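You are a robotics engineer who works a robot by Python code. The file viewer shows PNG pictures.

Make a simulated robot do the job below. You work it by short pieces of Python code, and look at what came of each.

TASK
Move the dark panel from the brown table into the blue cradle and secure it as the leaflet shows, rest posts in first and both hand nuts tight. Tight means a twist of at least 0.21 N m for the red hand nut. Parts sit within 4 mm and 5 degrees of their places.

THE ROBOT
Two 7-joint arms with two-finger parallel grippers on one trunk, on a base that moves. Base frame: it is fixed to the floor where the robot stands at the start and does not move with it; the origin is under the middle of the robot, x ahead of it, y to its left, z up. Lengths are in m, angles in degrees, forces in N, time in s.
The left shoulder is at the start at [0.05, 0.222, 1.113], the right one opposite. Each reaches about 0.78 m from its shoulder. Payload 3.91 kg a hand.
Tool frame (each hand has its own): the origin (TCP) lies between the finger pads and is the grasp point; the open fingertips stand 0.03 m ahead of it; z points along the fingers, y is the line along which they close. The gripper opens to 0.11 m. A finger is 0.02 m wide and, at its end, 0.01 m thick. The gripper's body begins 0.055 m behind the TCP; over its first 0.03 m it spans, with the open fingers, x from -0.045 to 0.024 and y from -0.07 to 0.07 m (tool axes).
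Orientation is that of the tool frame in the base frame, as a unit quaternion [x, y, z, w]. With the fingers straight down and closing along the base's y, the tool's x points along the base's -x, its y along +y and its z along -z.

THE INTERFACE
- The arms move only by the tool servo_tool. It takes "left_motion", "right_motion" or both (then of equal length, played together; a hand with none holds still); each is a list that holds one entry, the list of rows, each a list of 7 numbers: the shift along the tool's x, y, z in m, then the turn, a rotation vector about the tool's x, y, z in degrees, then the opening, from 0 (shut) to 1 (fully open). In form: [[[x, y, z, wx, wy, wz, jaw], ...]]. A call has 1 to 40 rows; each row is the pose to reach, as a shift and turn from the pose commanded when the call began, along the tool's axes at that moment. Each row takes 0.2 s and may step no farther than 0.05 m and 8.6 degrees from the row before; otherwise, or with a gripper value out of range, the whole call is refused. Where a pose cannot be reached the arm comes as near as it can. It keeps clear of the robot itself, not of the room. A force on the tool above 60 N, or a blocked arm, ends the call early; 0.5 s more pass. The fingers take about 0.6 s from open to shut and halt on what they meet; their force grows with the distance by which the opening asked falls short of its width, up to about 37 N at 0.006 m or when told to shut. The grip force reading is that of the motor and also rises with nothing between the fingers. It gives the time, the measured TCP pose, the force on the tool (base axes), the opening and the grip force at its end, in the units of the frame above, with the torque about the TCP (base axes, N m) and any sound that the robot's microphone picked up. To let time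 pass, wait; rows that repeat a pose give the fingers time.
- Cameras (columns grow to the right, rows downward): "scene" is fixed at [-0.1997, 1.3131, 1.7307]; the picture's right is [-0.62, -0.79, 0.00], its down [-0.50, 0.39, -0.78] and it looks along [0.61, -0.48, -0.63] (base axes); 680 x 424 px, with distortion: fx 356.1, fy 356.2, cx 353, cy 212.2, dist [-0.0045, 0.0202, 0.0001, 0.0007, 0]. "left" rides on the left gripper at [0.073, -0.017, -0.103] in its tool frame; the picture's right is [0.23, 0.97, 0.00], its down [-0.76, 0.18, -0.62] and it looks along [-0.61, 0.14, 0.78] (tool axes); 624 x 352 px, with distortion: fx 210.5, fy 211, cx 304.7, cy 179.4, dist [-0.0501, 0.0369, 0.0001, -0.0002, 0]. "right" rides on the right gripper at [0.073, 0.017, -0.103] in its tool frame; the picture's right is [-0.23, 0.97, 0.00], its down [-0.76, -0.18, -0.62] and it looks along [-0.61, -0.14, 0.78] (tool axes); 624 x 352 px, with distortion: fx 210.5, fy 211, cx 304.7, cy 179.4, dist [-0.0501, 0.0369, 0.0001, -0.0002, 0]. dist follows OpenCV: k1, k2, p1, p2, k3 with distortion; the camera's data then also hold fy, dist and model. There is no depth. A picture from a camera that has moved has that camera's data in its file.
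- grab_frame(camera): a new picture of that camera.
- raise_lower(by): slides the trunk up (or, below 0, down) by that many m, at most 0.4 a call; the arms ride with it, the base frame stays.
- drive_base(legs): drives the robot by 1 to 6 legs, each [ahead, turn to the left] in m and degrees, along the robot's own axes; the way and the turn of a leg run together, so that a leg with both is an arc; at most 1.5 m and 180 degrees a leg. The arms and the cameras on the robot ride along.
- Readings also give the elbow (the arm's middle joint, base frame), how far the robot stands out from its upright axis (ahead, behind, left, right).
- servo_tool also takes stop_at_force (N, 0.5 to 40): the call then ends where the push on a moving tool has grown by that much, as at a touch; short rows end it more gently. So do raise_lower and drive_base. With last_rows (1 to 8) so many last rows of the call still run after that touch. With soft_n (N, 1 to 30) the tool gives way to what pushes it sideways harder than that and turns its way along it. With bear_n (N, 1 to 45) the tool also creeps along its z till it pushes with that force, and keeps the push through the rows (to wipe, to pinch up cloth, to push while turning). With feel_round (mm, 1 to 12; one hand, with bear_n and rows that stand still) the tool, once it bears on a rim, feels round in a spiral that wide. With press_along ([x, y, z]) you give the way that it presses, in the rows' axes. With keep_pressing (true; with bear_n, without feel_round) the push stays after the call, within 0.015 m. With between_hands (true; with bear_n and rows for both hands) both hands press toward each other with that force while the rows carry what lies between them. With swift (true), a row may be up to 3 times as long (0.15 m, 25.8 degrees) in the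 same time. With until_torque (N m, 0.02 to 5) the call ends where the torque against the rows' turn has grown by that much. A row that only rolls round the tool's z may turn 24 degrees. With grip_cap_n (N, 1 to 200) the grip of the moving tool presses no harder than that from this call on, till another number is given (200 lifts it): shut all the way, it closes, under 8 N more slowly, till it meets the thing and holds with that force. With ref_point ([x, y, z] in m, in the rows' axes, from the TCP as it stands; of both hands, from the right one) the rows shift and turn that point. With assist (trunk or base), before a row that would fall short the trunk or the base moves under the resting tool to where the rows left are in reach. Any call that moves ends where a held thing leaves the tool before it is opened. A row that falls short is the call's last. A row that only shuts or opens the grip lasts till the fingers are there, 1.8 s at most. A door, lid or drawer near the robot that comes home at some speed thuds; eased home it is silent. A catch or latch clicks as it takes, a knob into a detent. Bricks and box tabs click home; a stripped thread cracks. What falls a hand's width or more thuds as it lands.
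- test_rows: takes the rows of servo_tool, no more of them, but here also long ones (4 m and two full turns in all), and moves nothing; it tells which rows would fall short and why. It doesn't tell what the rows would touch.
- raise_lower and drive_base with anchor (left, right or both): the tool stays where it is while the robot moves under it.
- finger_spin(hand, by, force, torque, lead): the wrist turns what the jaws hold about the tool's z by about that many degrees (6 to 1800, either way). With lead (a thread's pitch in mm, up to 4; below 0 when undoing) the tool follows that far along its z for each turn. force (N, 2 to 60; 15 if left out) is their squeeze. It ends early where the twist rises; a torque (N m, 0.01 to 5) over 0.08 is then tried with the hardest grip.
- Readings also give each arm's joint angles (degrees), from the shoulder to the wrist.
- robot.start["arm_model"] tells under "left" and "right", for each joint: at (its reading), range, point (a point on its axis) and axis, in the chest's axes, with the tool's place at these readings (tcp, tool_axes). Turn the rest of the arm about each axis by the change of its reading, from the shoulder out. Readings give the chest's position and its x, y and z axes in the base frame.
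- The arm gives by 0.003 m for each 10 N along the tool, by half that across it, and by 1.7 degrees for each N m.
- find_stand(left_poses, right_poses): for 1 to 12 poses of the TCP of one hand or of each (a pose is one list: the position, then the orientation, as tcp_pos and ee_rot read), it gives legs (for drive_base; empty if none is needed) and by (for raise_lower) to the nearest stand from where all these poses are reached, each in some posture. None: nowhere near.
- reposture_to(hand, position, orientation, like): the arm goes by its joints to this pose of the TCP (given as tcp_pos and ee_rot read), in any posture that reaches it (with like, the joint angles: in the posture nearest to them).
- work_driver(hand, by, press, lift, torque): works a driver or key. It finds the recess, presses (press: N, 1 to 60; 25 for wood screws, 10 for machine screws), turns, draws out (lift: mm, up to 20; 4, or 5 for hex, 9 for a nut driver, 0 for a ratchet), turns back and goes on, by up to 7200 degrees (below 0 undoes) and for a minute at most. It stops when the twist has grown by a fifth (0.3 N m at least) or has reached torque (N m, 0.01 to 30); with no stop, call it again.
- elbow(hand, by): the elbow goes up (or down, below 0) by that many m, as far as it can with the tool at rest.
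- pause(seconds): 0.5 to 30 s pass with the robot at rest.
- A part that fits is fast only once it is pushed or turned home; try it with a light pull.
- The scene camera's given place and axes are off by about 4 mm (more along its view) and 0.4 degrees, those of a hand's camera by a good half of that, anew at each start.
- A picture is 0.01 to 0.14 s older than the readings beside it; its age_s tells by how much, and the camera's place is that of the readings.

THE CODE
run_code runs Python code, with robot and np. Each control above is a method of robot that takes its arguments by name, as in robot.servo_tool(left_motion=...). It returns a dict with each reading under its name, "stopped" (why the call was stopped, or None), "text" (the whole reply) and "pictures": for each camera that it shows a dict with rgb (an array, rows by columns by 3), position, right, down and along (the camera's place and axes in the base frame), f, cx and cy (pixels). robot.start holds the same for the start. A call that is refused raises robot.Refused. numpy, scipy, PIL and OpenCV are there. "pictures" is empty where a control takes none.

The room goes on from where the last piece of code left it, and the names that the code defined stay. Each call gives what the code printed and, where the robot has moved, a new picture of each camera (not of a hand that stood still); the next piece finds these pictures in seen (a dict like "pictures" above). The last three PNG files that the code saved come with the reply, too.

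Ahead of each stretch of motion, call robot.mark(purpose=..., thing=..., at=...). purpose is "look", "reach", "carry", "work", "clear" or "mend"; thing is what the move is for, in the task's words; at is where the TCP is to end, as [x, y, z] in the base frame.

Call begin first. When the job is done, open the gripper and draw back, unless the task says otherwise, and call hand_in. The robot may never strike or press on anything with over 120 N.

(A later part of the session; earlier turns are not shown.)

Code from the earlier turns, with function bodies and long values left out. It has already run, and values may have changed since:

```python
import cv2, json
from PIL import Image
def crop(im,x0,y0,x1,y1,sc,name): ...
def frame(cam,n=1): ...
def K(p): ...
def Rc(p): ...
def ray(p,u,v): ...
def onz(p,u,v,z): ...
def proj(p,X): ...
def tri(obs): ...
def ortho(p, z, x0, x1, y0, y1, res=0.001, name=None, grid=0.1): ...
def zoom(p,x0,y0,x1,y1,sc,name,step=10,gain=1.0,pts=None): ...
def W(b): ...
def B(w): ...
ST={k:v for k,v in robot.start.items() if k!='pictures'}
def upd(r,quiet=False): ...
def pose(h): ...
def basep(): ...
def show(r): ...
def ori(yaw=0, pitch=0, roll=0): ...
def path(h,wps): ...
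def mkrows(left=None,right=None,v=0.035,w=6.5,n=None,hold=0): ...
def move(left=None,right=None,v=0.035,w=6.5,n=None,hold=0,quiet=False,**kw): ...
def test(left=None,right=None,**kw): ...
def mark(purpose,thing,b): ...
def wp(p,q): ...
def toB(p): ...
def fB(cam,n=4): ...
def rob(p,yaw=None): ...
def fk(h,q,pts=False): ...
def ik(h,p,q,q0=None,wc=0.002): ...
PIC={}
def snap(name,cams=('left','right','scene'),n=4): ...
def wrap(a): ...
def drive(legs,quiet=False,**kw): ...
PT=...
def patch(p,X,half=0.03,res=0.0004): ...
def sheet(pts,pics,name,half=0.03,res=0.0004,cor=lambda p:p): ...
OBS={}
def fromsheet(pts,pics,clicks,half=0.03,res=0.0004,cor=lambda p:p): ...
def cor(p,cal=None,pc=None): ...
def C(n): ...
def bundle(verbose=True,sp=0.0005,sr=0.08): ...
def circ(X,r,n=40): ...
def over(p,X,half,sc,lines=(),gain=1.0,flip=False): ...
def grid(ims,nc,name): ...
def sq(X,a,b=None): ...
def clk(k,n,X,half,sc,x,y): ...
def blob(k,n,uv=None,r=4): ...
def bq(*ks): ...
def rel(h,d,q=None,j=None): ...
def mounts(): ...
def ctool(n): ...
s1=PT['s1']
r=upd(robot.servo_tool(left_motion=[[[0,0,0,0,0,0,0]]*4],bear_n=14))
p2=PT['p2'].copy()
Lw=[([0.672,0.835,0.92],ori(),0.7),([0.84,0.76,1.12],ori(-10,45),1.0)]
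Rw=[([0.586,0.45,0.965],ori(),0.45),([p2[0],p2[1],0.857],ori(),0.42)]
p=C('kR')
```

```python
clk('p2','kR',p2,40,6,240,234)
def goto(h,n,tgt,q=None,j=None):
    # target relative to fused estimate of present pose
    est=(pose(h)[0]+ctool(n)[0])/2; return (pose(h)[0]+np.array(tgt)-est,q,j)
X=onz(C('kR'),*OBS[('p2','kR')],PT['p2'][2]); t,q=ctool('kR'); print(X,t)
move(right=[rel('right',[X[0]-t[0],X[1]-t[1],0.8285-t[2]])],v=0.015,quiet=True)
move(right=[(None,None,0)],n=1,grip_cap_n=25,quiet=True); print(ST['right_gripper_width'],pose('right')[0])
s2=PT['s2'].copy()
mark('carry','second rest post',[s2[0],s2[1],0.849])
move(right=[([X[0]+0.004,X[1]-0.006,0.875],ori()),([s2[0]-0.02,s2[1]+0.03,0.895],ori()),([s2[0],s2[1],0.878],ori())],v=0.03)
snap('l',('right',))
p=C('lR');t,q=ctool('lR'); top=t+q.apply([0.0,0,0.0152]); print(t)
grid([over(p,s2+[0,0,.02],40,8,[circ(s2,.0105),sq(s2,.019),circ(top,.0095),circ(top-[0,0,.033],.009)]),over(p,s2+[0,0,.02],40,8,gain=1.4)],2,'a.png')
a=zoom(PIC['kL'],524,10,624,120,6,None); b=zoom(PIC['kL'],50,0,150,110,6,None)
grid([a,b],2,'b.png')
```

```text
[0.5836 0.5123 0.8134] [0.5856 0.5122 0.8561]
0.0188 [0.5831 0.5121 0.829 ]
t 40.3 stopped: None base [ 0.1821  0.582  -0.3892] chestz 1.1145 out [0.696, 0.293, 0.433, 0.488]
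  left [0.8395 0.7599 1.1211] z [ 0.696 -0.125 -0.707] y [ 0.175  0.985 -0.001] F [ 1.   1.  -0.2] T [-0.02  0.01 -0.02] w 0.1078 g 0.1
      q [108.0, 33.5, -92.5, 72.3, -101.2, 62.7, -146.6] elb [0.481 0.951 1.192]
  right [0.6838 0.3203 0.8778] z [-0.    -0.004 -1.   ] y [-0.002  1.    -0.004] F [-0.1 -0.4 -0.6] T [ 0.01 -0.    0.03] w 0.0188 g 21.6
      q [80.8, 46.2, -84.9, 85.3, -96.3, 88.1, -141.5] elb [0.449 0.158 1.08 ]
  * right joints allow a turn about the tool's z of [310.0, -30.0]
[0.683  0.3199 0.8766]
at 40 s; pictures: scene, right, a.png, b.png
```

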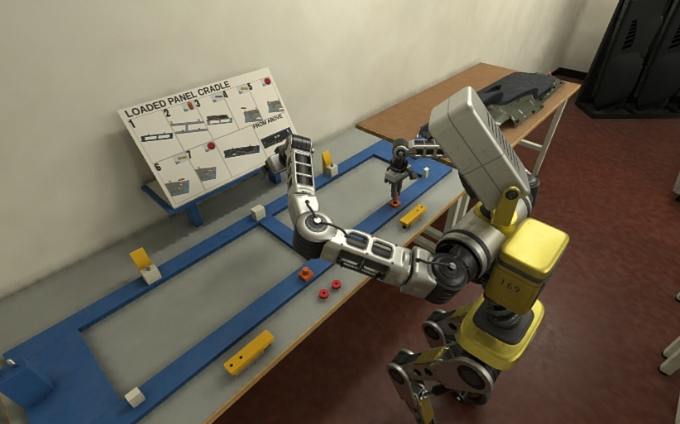

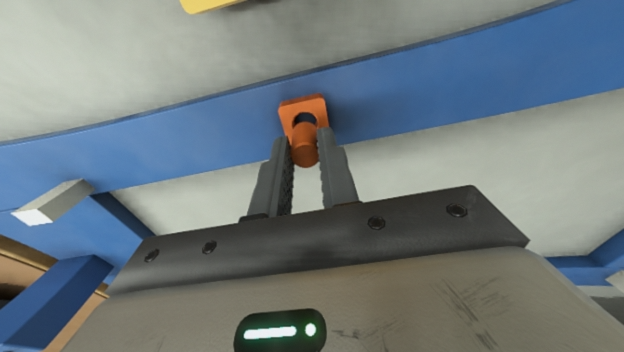

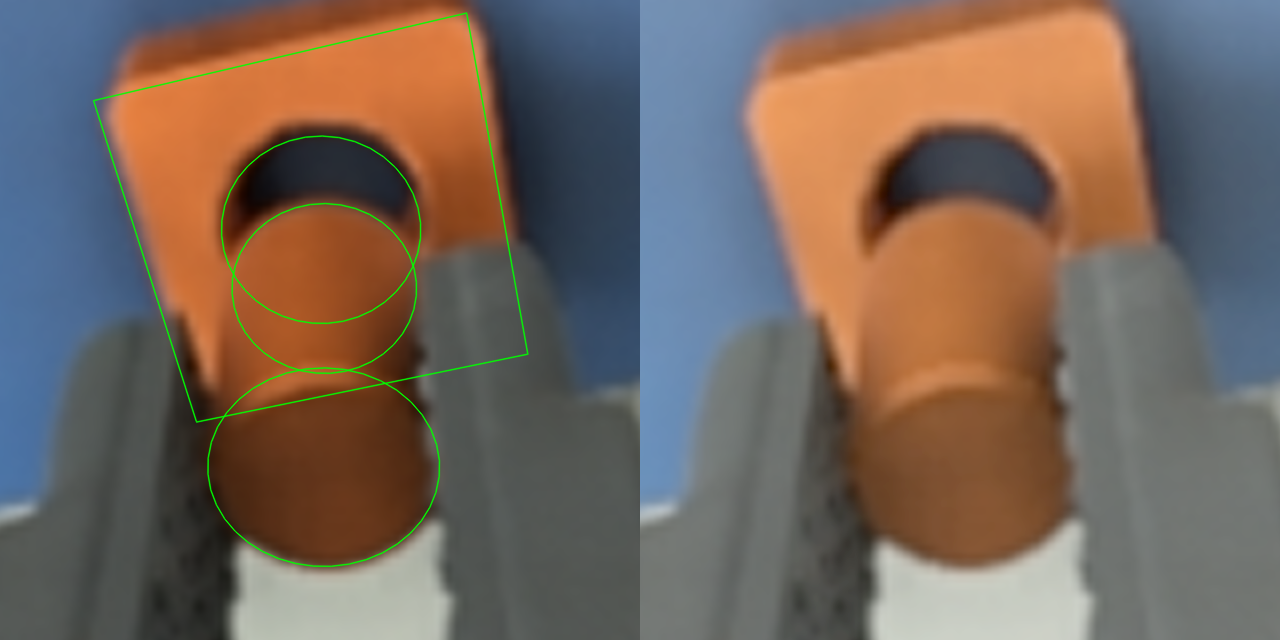

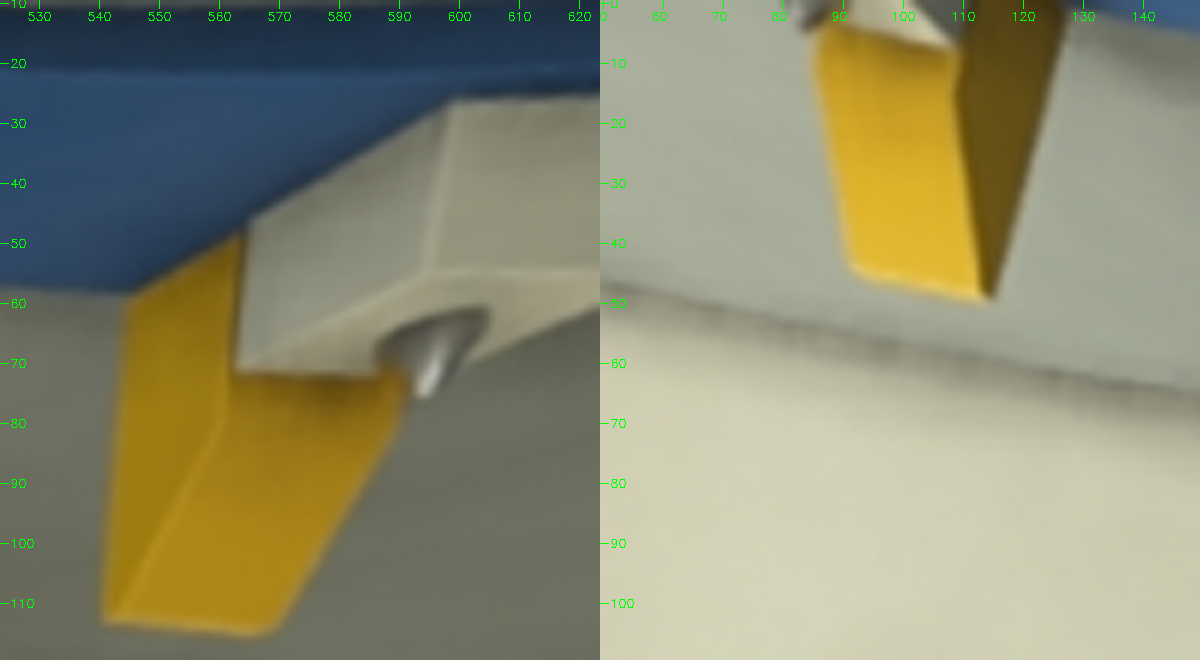

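```python
clk('s2','lR',s2+[0,0,.02],40,8,324,219)
r=move(right=[rel('right',[-0.0003,-0.0002,-0.034])],v=0.004,stop_at_force=8)
z=pose('right')[0][2]
if z<0.853:
    mark('work','second rest post',pose('right')[0])
    r=upd(robot.servo_tool(right_motion=[[[0,0,0,0,0,0,0]]*4],bear_n=14))
snap('m',('right',)); p=C('mR'); print(ctool('mR')[0])
grid([over(p,s2+[0,0,.01],40,8,gain=1.4)],1,'a.png')
```

```text
t 43.0 stopped: stopped in row 10 (right hand): the force on the tool changed by as much as was asked; the commanded pose now lies on the row's line, as far along as the tool got base [ 0.1821  0.5821 -0.3892] chestz 1.1144 out [0.696, 0.293, 0.433, 0.485]
  left [0.8394 0.76   1.1211] z [ 0.696 -0.125 -0.707] y [ 0.175  0.985 -0.001] F [ 0.7  0.5 -0.5] T [ 0.03 -0.06  0.06] w 0.1078 g 0.0
      q [108.0, 33.5, -92.5, 72.3, -101.2, 62.7, -146.6] elb [0.481 0.951 1.192]
  right [0.6851 0.321  0.8487] z [-0.    -0.004 -1.   ] y [-0.002  1.    -0.004] F [-0.3  0.1  0.7] T [ 0.01 -0.01 -0.02] w 0.0188 g 21.1
      q [77.9, 45.5, -85.8, 84.0, -98.1, 84.8, -141.9] elb [0.443 0.16  1.068]
  * right joints allow a turn about the tool's z of [330.0, -30.0]
  * stopped in row 10 (right hand) the force on the tool changed by as much as was asked; the commanded pose now lies on the row's line, as far along as the tool got
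t 44.1 stopped: None base [ 0.1795  0.5833 -0.3948] chestz 1.1135 out [0.695, 0.293, 0.434, 0.484]
  left [0.8384 0.759  1.121 ] z [ 0.696 -0.125 -0.707] y [0.177 0.984 0.   ] F [-1.3  0.   0.1] T [ 0.03 -0.02  0.02] w 0.1078 g 0.0
      q [107.9, 33.5, -92.5, 72.4, -101.3, 62.6, -146.6] elb [0.479 0.951 1.191]
  right [0.6851 0.321  0.8485] z [-0.    -0.004 -1.   ] y [-0.     1.    -0.004] F [-3.3 -1.8 13.7] T [ 0.    0.12 -0.02] w 0.0188 g 21.1
      q [77.8, 45.4, -85.8, 83.8, -98.2, 84.7, -142.0] elb [0.443 0.161 1.068]
  * left_mean force [-0.08, -0.11, 0.17]
  * right_mean force [-3.17, -1.25, 12.34]
  * right joints allow a turn about the tool's z of [320.0, -30.0]
[0.6827 0.3214 0.8495]
at 44 s; pictures: scene, right, a.png
```

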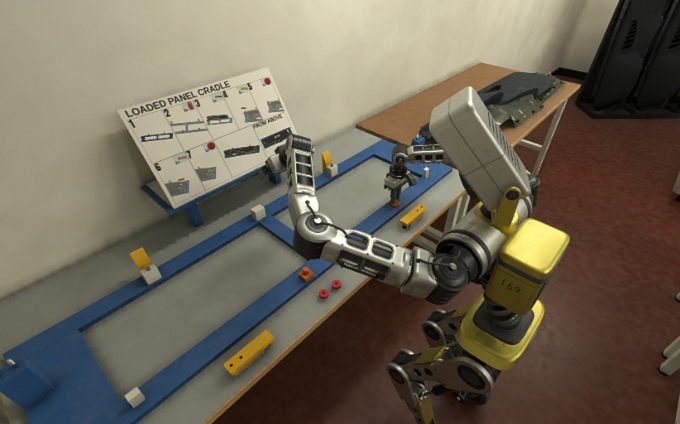

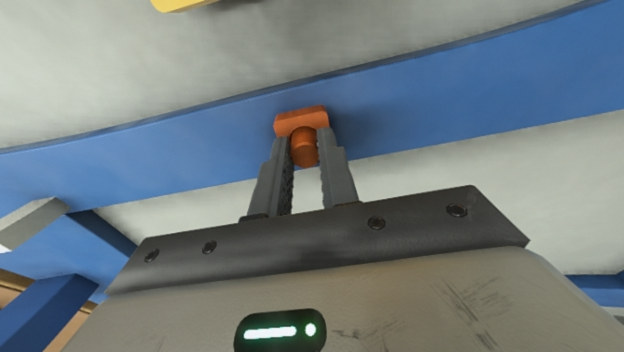

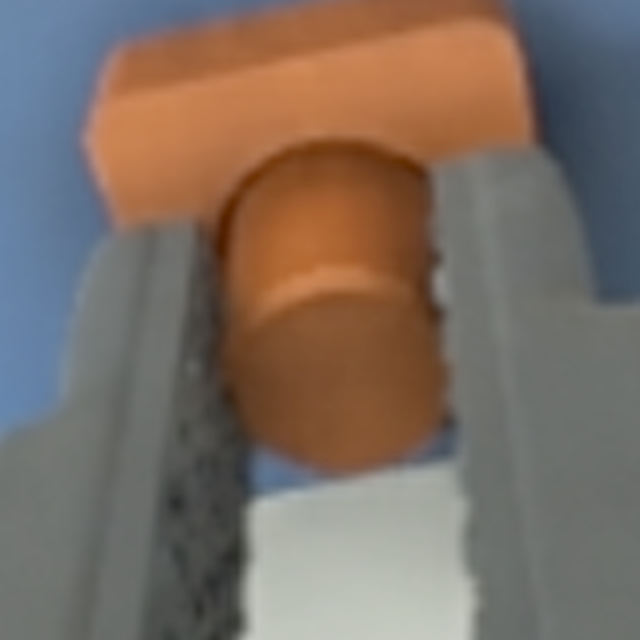

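```python
def add(k,*obs):
    for n,u,v in obs: OBS[(k,n)]=np.array([u,v],float)
    l=[(C(n),*uv) for (a,n),uv in OBS.items() if a==k]
    if len(l)>1:
        X,e=tri(l); PT[k]=X; print(k,X,[tuple(float(z) for z in a) for a in e])
add('pinL',('kL',594,75.5),('0S',146.3,266.3))
add('gL_tr',('kL',541,113),('0S',141.5,246.5))
add('gL_tl',('kL',568,115.5),('0S',128.8,253))
add('blkL_fr_bot',('kL',598.5,26.5),('0S',161.7,277))
add('blkL_br_top',('kL',562.8,71.3),('0S',152.5,263))
add('gR_tl',('kL',115,50),('0S',321,152.3))
add('gR_tr',('kL',92,45),('0S',328,149.2))
add('pinR',('kL',83.5,4.5),('0S',331.2,162.3))
zoom(PIC['dR'],40,180,170,330,7,'a.png')
zoom(PIC['kL'],290,0,370,60,8,'b.png')
zoom(PIC['0S'],235,190,285,235,14,'c.png')
```

```text
pinL [1.0425 1.1796 0.8646] [(0.62, -0.67), (-0.16, -0.24)]
gL_tr [1.0849 1.1591 0.9081] [(-0.46, 0.53), (0.14, 0.26)]
gL_tl [1.0836 1.1986 0.9092] [(-0.71, 0.7), (0.18, 0.34)]
blkL_fr_bot [1.0277 1.157  0.8024] [(-0.75, 0.51), (0.05, 0.05)]
blkL_br_top [1.0584 1.1571 0.848 ] [(-0.49, 0.56), (0.14, 0.2)]
gR_tl [1.0872 0.346  0.9058] [(0.7, 0.81), (0.25, 0.18)]
gR_tr [1.0873 0.3018 0.9037] [(0.28, 0.34), (0.09, 0.08)]
pinR [1.0421 0.3292 0.8644] [(0.08, 0.15), (0.02, 0.03)]
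at 44 s; pictures: a.png, b.png, c.png
```

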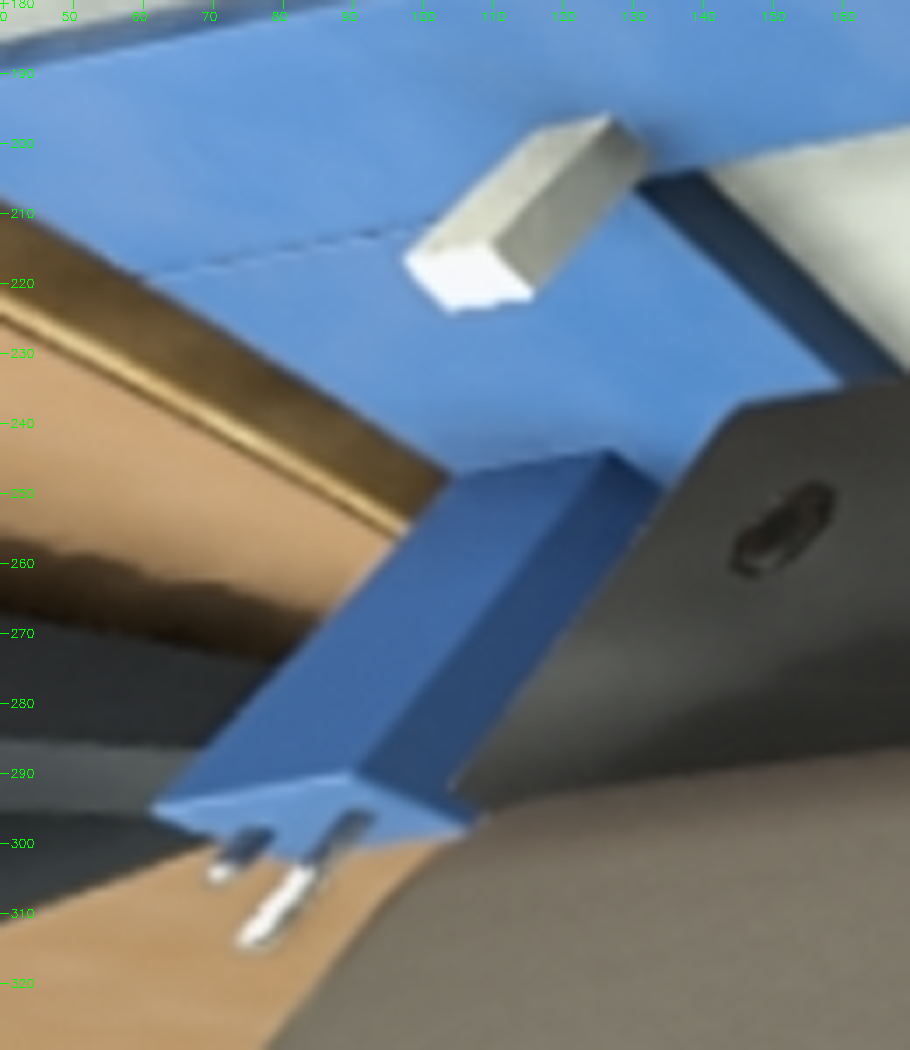

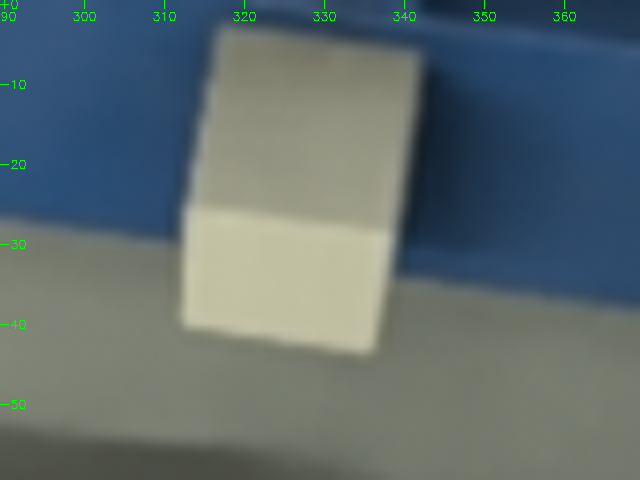

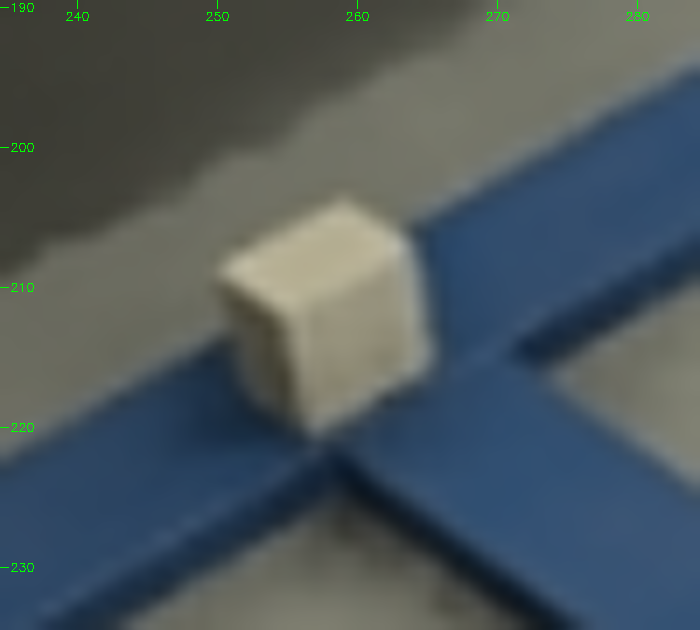

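```python
add('mid_br',('kL',312.2,40.2),('0S',259.1,203.6)); add('mid_bl',('kL',336.3,43.8),('0S',249.9,208.6)); add('mid_fl',('kL',338.8,28.6),('0S',255.5,211.8)); add('mid_flb',('kL',342.3,5.5),('0S',256.8,221))
add('studR',('dR',76,314),('0S',417.3,133.6)); add('dowR',('dR',71,304.5),('0S',420,135))
add('towR_fl',('dR',89.7,290),('0S',417.3,141.5)); add('towR_fr',('dR',61,295),('0S',424.5,137.8));add('towR_flb',('dR',126.7,244),('0S',415,159.3))
add('restR',('dR',106.5,219),('0S',426,168.3))
bq('pinL','pinR','mid_br','mid_fl','mid_flb','studR','dowR','towR_fl','towR_fr','towR_flb','restR','blkL_br_top','gL_tr','gR_tl','scene')
S=C('0S')
for n,(u,v,z) in dict(towL_bot=(54,389.5,.80),restL=(133,393,.83),restLb=(137,407,.80),brownFL=(478.5,174,.80),brownFR=(580.5,84.5,.80),brownBR=(480.5,62,.80),brownBL=(356,125,.80),tip=(456,155.5,.81),rearL=(420,127,.81),fr=(565,82.5,.81),c1=(515,125,.805),c2=(543,106,.805)).items(): print(n,onz(S,u,v,z))
p=C('cL'); print('rear table leg',onz(p,623-172,351-(628-352),0),onz(p,623-197,351-(546-352),0),'wall',onz(p,623-300,351-(530-352),0),'top',onz(p,623-92,351-(380-352),0.78))
p=C('bL'); print(onz(p,623-75,351-181,0),onz(p,623-245,351-127,0),onz(p,623-115,351-131,0))
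ortho(C('dS'),0.81,0.45,1.35,-1.9,-0.05,0.0014,'a.png')
ortho(C('cS'),0.81,0.45,1.35,-1.9,-0.05,0.0014,'b.png')
```

```text
mid_br [1.0591 0.7265 0.8458] [(-0.02, 0.22), (0.04, 0.07)]
mid_bl [1.0586 0.7709 0.8468] [(-0.06, 0.33), (0.07, 0.11)]
mid_fl [1.0221 0.7705 0.8503] [(-0.04, 0.39), (0.08, 0.11)]
mid_flb [1.028  0.7703 0.8001] [(-0.0, 0.17), (0.04, 0.04)]
studR [ 0.8464 -0.0712  0.9246] [(-0.33, 0.01), (-0.08, 0.01)]
dowR [ 0.847  -0.102   0.9052] [(0.4, 0.02), (0.11, -0.0)]
towR_fl [ 0.8318 -0.06    0.8917] [(1.14, 0.05), (0.33, -0.03)]
towR_fr [ 0.8232 -0.1074  0.8961] [(0.22, 0.03), (0.06, 0.01)]
towR_flb [ 0.8384 -0.0713  0.7841] [(0.68, 0.02), (0.24, -0.07)]
restR [0.709  0.0434 0.8381] [(0.21, 0.38), (0.12, 0.11)]
  big pinL 0S [-0.28 -0.73]
cost 18.62377778587219 finger [0.0099 0.0009 0.0298]
left [ 0.6 -0.4  1. ] [ 0.03  0.37 -0.03] sd [0.4 0.6 1.3]
right [-0.5  1.1  1.8] [0.09 0.1  0.11] sd [0.4 0.7 1.2]
scene [1.1 0.7 7.5] [-0.21  0.44 -0.14] sd [2.8 3.2 3. ]
blkL_br_top [1.057  1.1563 0.8485] [2.9 1.9 2.4]
dowR [ 0.8474 -0.1032  0.9041] [5.4 9.  4.1]
gL_tr [1.0834 1.1584 0.9083] [2.9 1.9 2.2]
gR_tl [1.088  0.3441 0.9039] [ 9.8 10.2  6.8]
mid_br [1.0571 0.7269 0.8471] [4.9 1.5 4.1]
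mid_fl [1.0206 0.7706 0.8511] [3.9 1.1 3.5]
mid_flb [1.0267 0.7705 0.8011] [3.9 1.2 4. ]
pinL [1.0417 1.1783 0.8661] [2.8 2.  2.3]
pinR [1.0455 0.3252 0.8612] [ 8.4 10.1  7.4]
restR [0.7134 0.0334 0.8311] [11.4 23.5 14.8]
studR [ 0.8474 -0.0719  0.9234] [5.1 8.  3.6]
towR_fl [ 0.8309 -0.0606  0.8912] [5.9 9.5 4.6]
towR_flb [ 0.8377 -0.0716  0.7836] [12.5 20.5 12.7]
towR_fr [ 0.8242 -0.1094  0.8946] [5.3 9.6 4.3]
towL_bot [0.8752 1.5036 0.8   ]
restL [0.6959 1.3783 0.83  ]
restLb [0.6768 1.3879 0.8   ]
brownFL [ 0.5258 -0.1355  0.8   ]
brownFR [ 0.5148 -1.7354  0.8   ]
brownBR [ 1.3008 -1.7477  0.8   ]
brownBL [ 1.2965 -0.1387  0.8   ]
tip [ 0.6826 -0.2012  0.81  ]
rearL [ 0.9942 -0.3498  0.81  ]
fr [ 0.6059 -1.6724  0.81  ]
c1 [ 0.6019 -0.7532  0.805 ]
c2 [ 0.5776 -1.1438  0.805 ]
rear table leg [-0.5101  1.2166  0.    ] [-0.5231  1.6808  0.    ] wall [0.1131 1.7566 0.    ] top [-0.649   1.9692  0.78  ]
[-1.5175  1.2352  0.    ] [-0.5211  1.7084  0.    ] [-1.5482  1.7259  0.    ]
at 44 s; pictures: a.png, b.png
```

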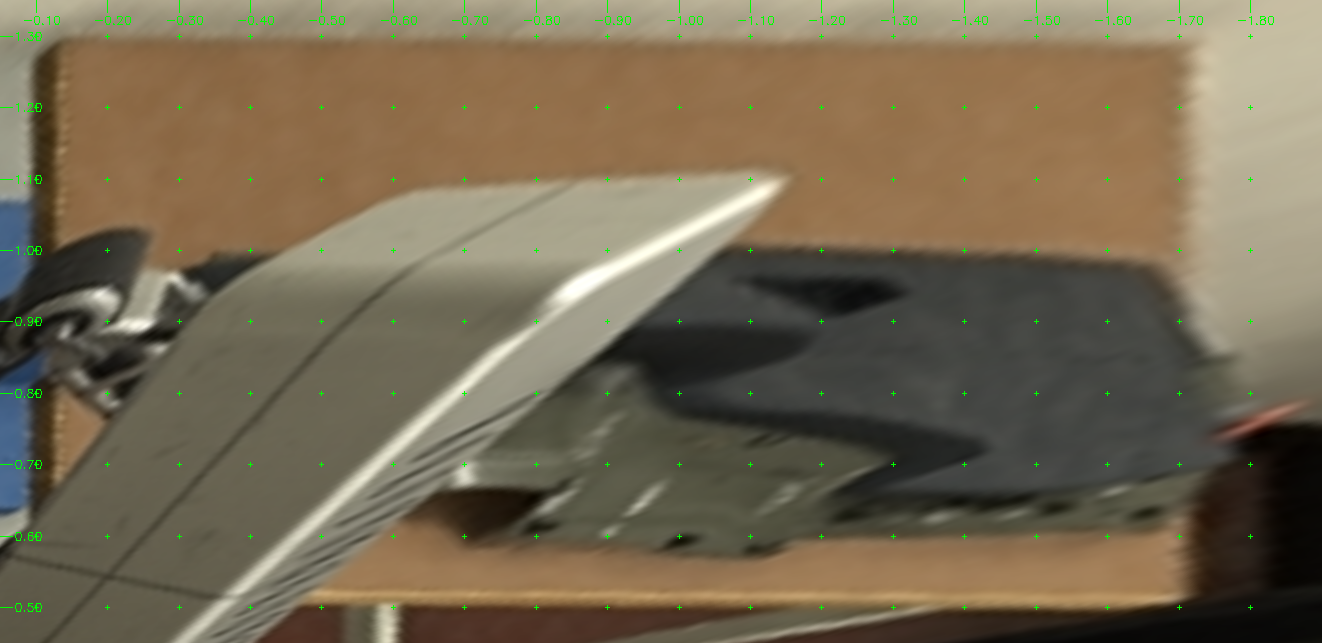

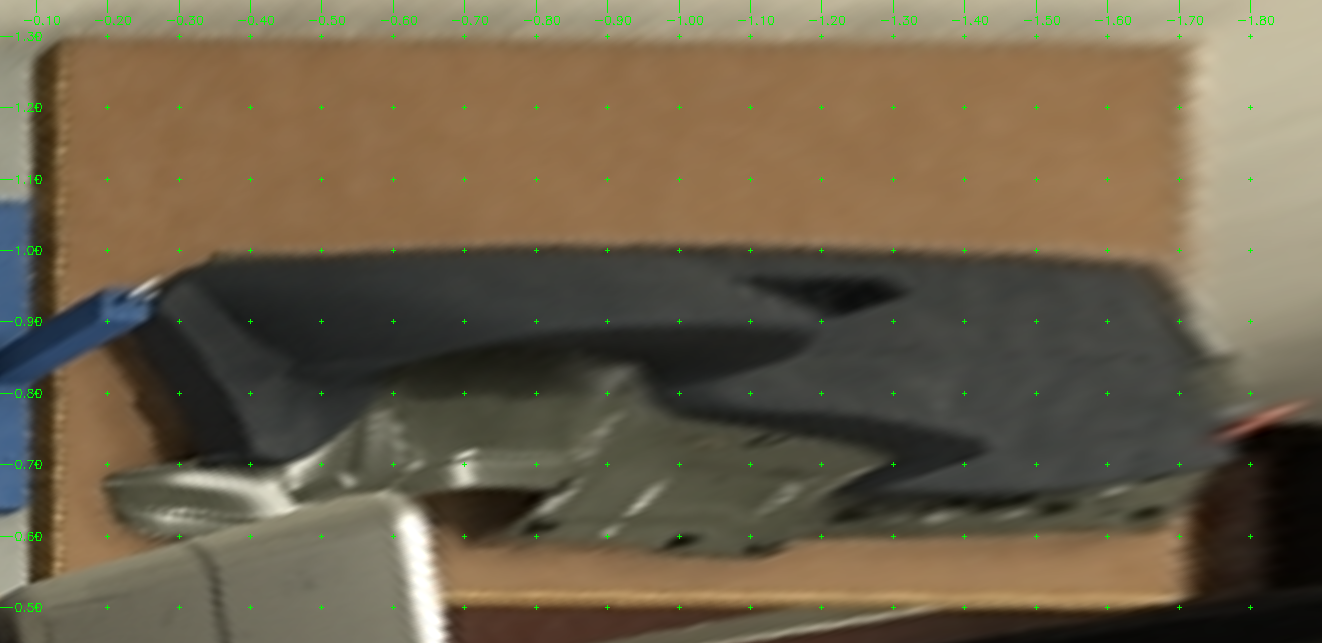

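```python
mark('clear','second rest post',rob([0.41,-0.27,1.14]))
move(right=[rel('right',[0,0,0.003],None,0.35)],n=2,quiet=True,grip_cap_n=200)
Lw=[([0.80,0.775,1.125],ori(-8,41),1.0),(rob([0.41,0.27,1.14]),ori(0,22),1.0)]
Rw=[([0.683,0.32,0.91],ori(),0.7),(rob([0.41,-0.27,1.14]),ori(0,22),1.0)]
r=test(Lw,Rw)
if 'every row' in r['text']:
    move(Lw,Rw); snap('n')
```

```text
every row is in reach
t 47.4 stopped: None base [ 0.1814  0.583  -0.3948] chestz 1.1146 out [0.43, 0.293, 0.542, 0.543]
  left [0.5922 0.8499 1.1372] z [ 0.378 -0.002 -0.926] y [ 0.001  1.    -0.002] F [ 0.8  0.3 -0.3] T [0.02 0.05 0.  ] w 0.1078 g 0.0
      q [123.3, 63.4, -88.3, 113.8, -80.6, 98.5, -128.5] elb [0.362 1.061 1.2  ]
  right [0.585  0.3132 1.1393] z [ 0.378 -0.006 -0.926] y [ 0.002  1.    -0.006] F [ 1.4  0.2 -0.9] T [ 0.02 -0.01 -0.06] w 0.1075 g 0.1
      q [105.5, 61.2, -66.3, 114.5, -85.6, 107.7, -127.1] elb [0.38  0.107 1.165]
  * left joints allow a turn about the tool's z of [40.0, -300.0]
  * right joints allow a turn about the tool's z of [300.0, -40.0]
at 47 s; pictures: scene, right, left
```

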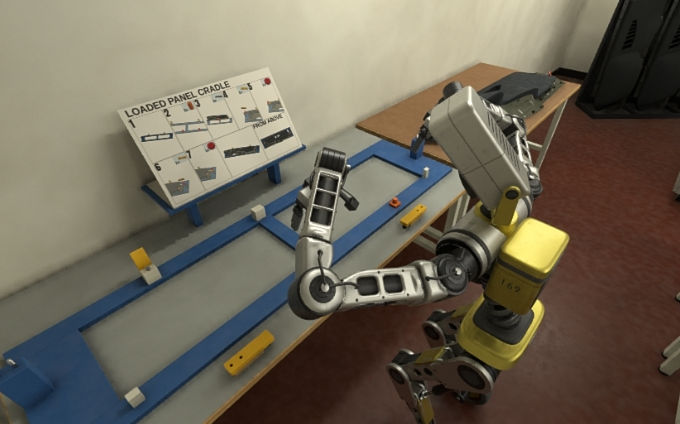

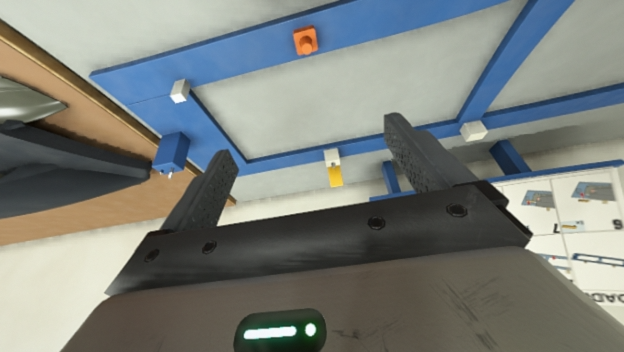

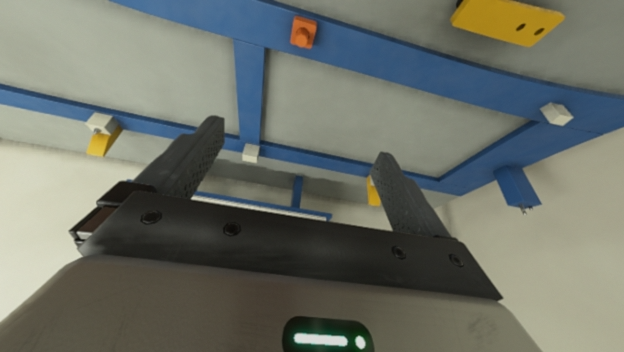

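```python
mark('reach','dark panel',[0.59,-0.65,1.14])
r=drive([[0,wrap(-90-basep()[2])]],True); snap('o')
if not r['stopped']:
    r=drive([[0.85,0]],True); snap('p')
def two(keys,name,gain=1.0):
    im=np.vstack([np.hstack([PIC[k+'L']['rgb'][::-1,::-1],PIC[k+'R']['rgb'][::-1,::-1]]) for k in keys])
    Image.fromarray((255*(im/255.)**(1/gain)).astype(np.uint8)).save(name)
def big(n,name,sc=2.5,gain=1.4):
    im=cv2.resize(PIC[n]['rgb'],None,fx=sc,fy=sc,interpolation=cv2.INTER_CUBIC)[::-1,::-1]
    Image.fromarray((255*(im/255.)**(1/gain)).astype(np.uint8)).save(name)
two('op','a.png'); big('pL','b.png')
```

```text
drive None [  0.1815   0.5831 -90.5691] [0.0777, 0.6033, -80.3]
drive None [  0.1731  -0.2826 -90.4758] [0.2217, -0.2448, -80.4]
at 56 s; pictures: scene, right, left, a.png, b.png
```

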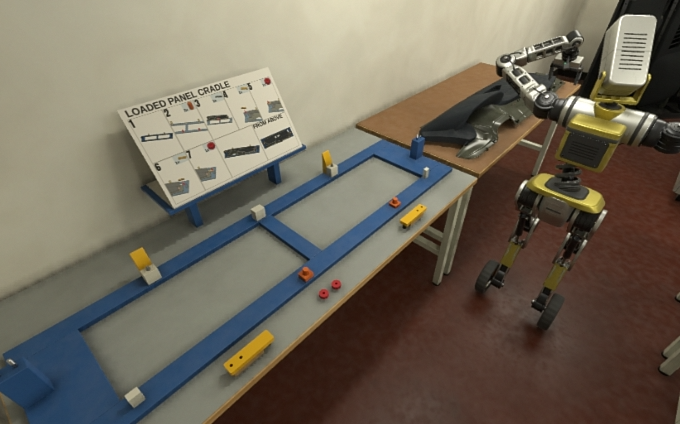

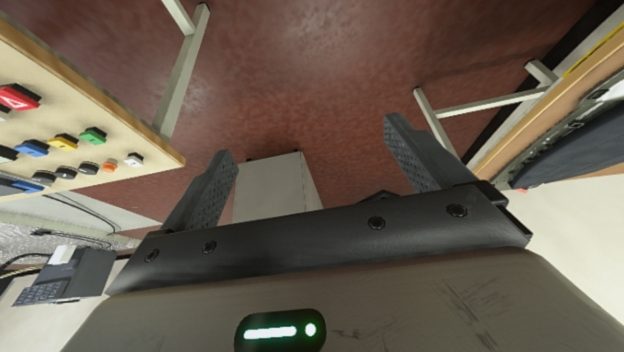

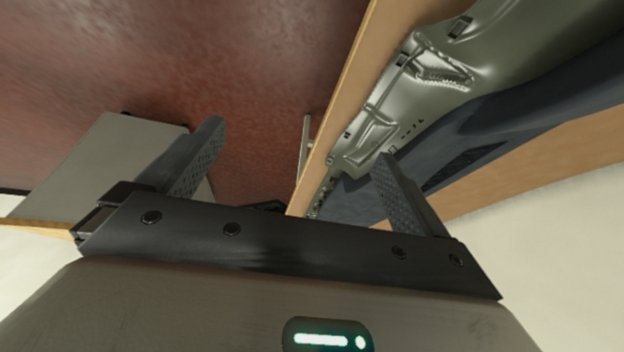

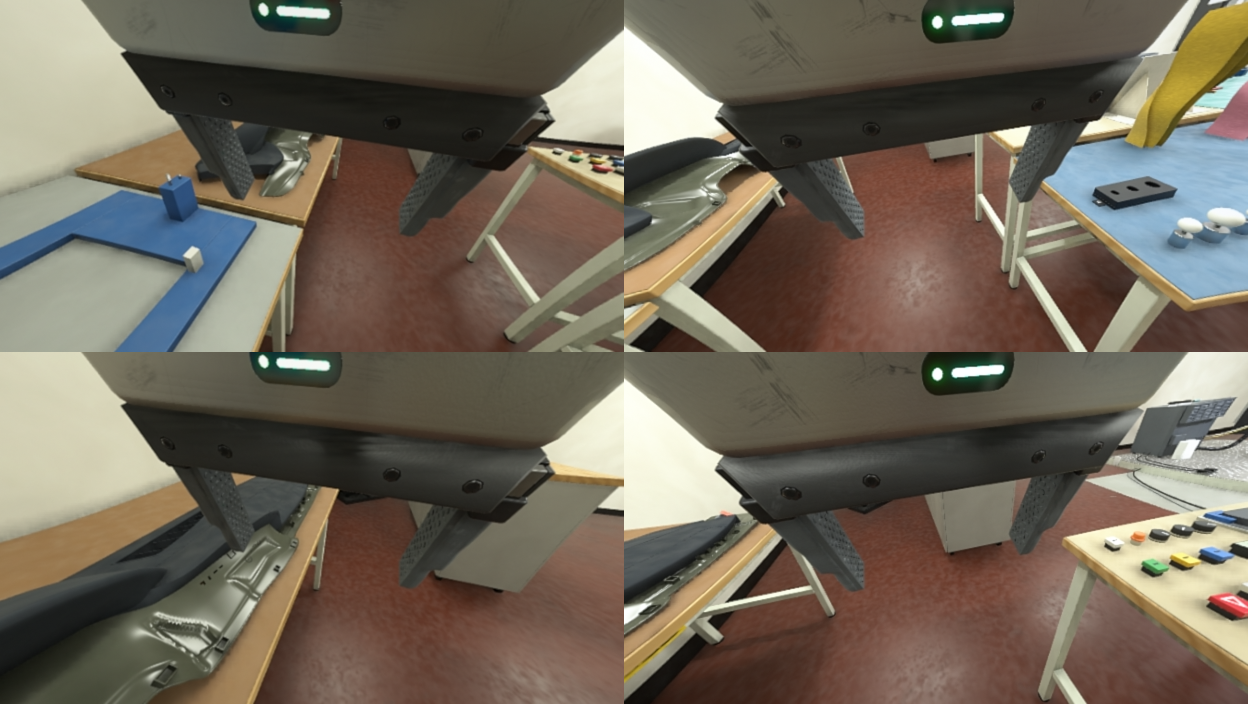

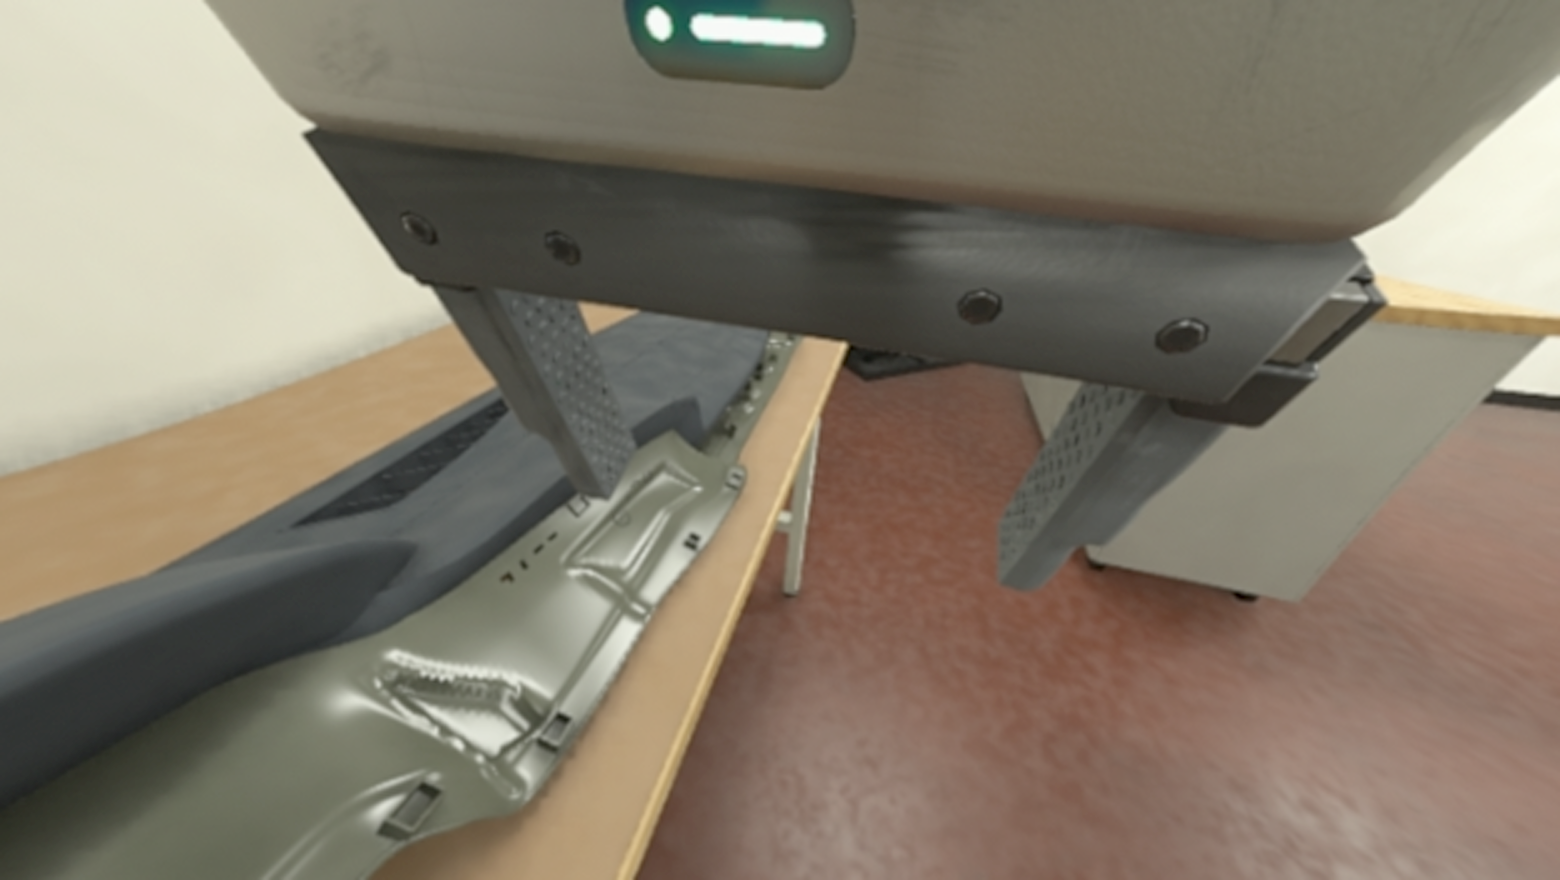

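```python
p=C('pR'); print('cab',onz(p,302,151,0.03),onz(p,245,161,0.03),'rear table',onz(p,186,163,0.76),onz(p,0,15,0.76),onz(p,203,5,0))
r=drive([[0.92+basep()[1]-0.008,0]],True); snap('q')
if not r['stopped']:
    r=drive([[0,-basep()[2]]]); snap('r')
two('q','a.png'); big('rL','b.png'); big('rR','c.png')
```

```text
cab [-0.3347 -2.0905  0.03  ] [-0.8799 -2.0659  0.03  ] rear table [-0.5797 -1.0892  0.76  ] [-0.5582 -0.6671  0.76  ] [-0.5322 -0.9215  0.    ]
drive None [  0.169   -0.9171 -90.3072] [0.3297, -0.8719, -79.7]
t 63.7 stopped: None base [ 0.1679 -0.9162 -0.1678] chestz 1.1146 out [0.431, 0.293, 0.541, 0.543]
  left [ 0.5797 -0.6469  1.137 ] z [ 0.374 -0.004 -0.927] y [ 0.001  1.    -0.004] F [0.2 0.9 0.8] T [-0.02 -0.02  0.01] w 0.1078 g 0.0
      q [123.1, 63.2, -88.2, 113.7, -80.6, 98.6, -128.5] elb [ 0.346 -0.44   1.196]
  right [ 0.5738 -1.1837  1.1376] z [ 0.376 -0.005 -0.927] y [-0.002  1.    -0.007] F [0.2 0.7 0.6] T [0.01 0.01 0.01] w 0.1075 g 0.0
      q [105.3, 61.0, -66.3, 114.3, -85.7, 107.7, -127.2] elb [ 0.371 -1.389  1.162]
at 64 s; pictures: scene, right, left, a.png, b.png, c.png
```

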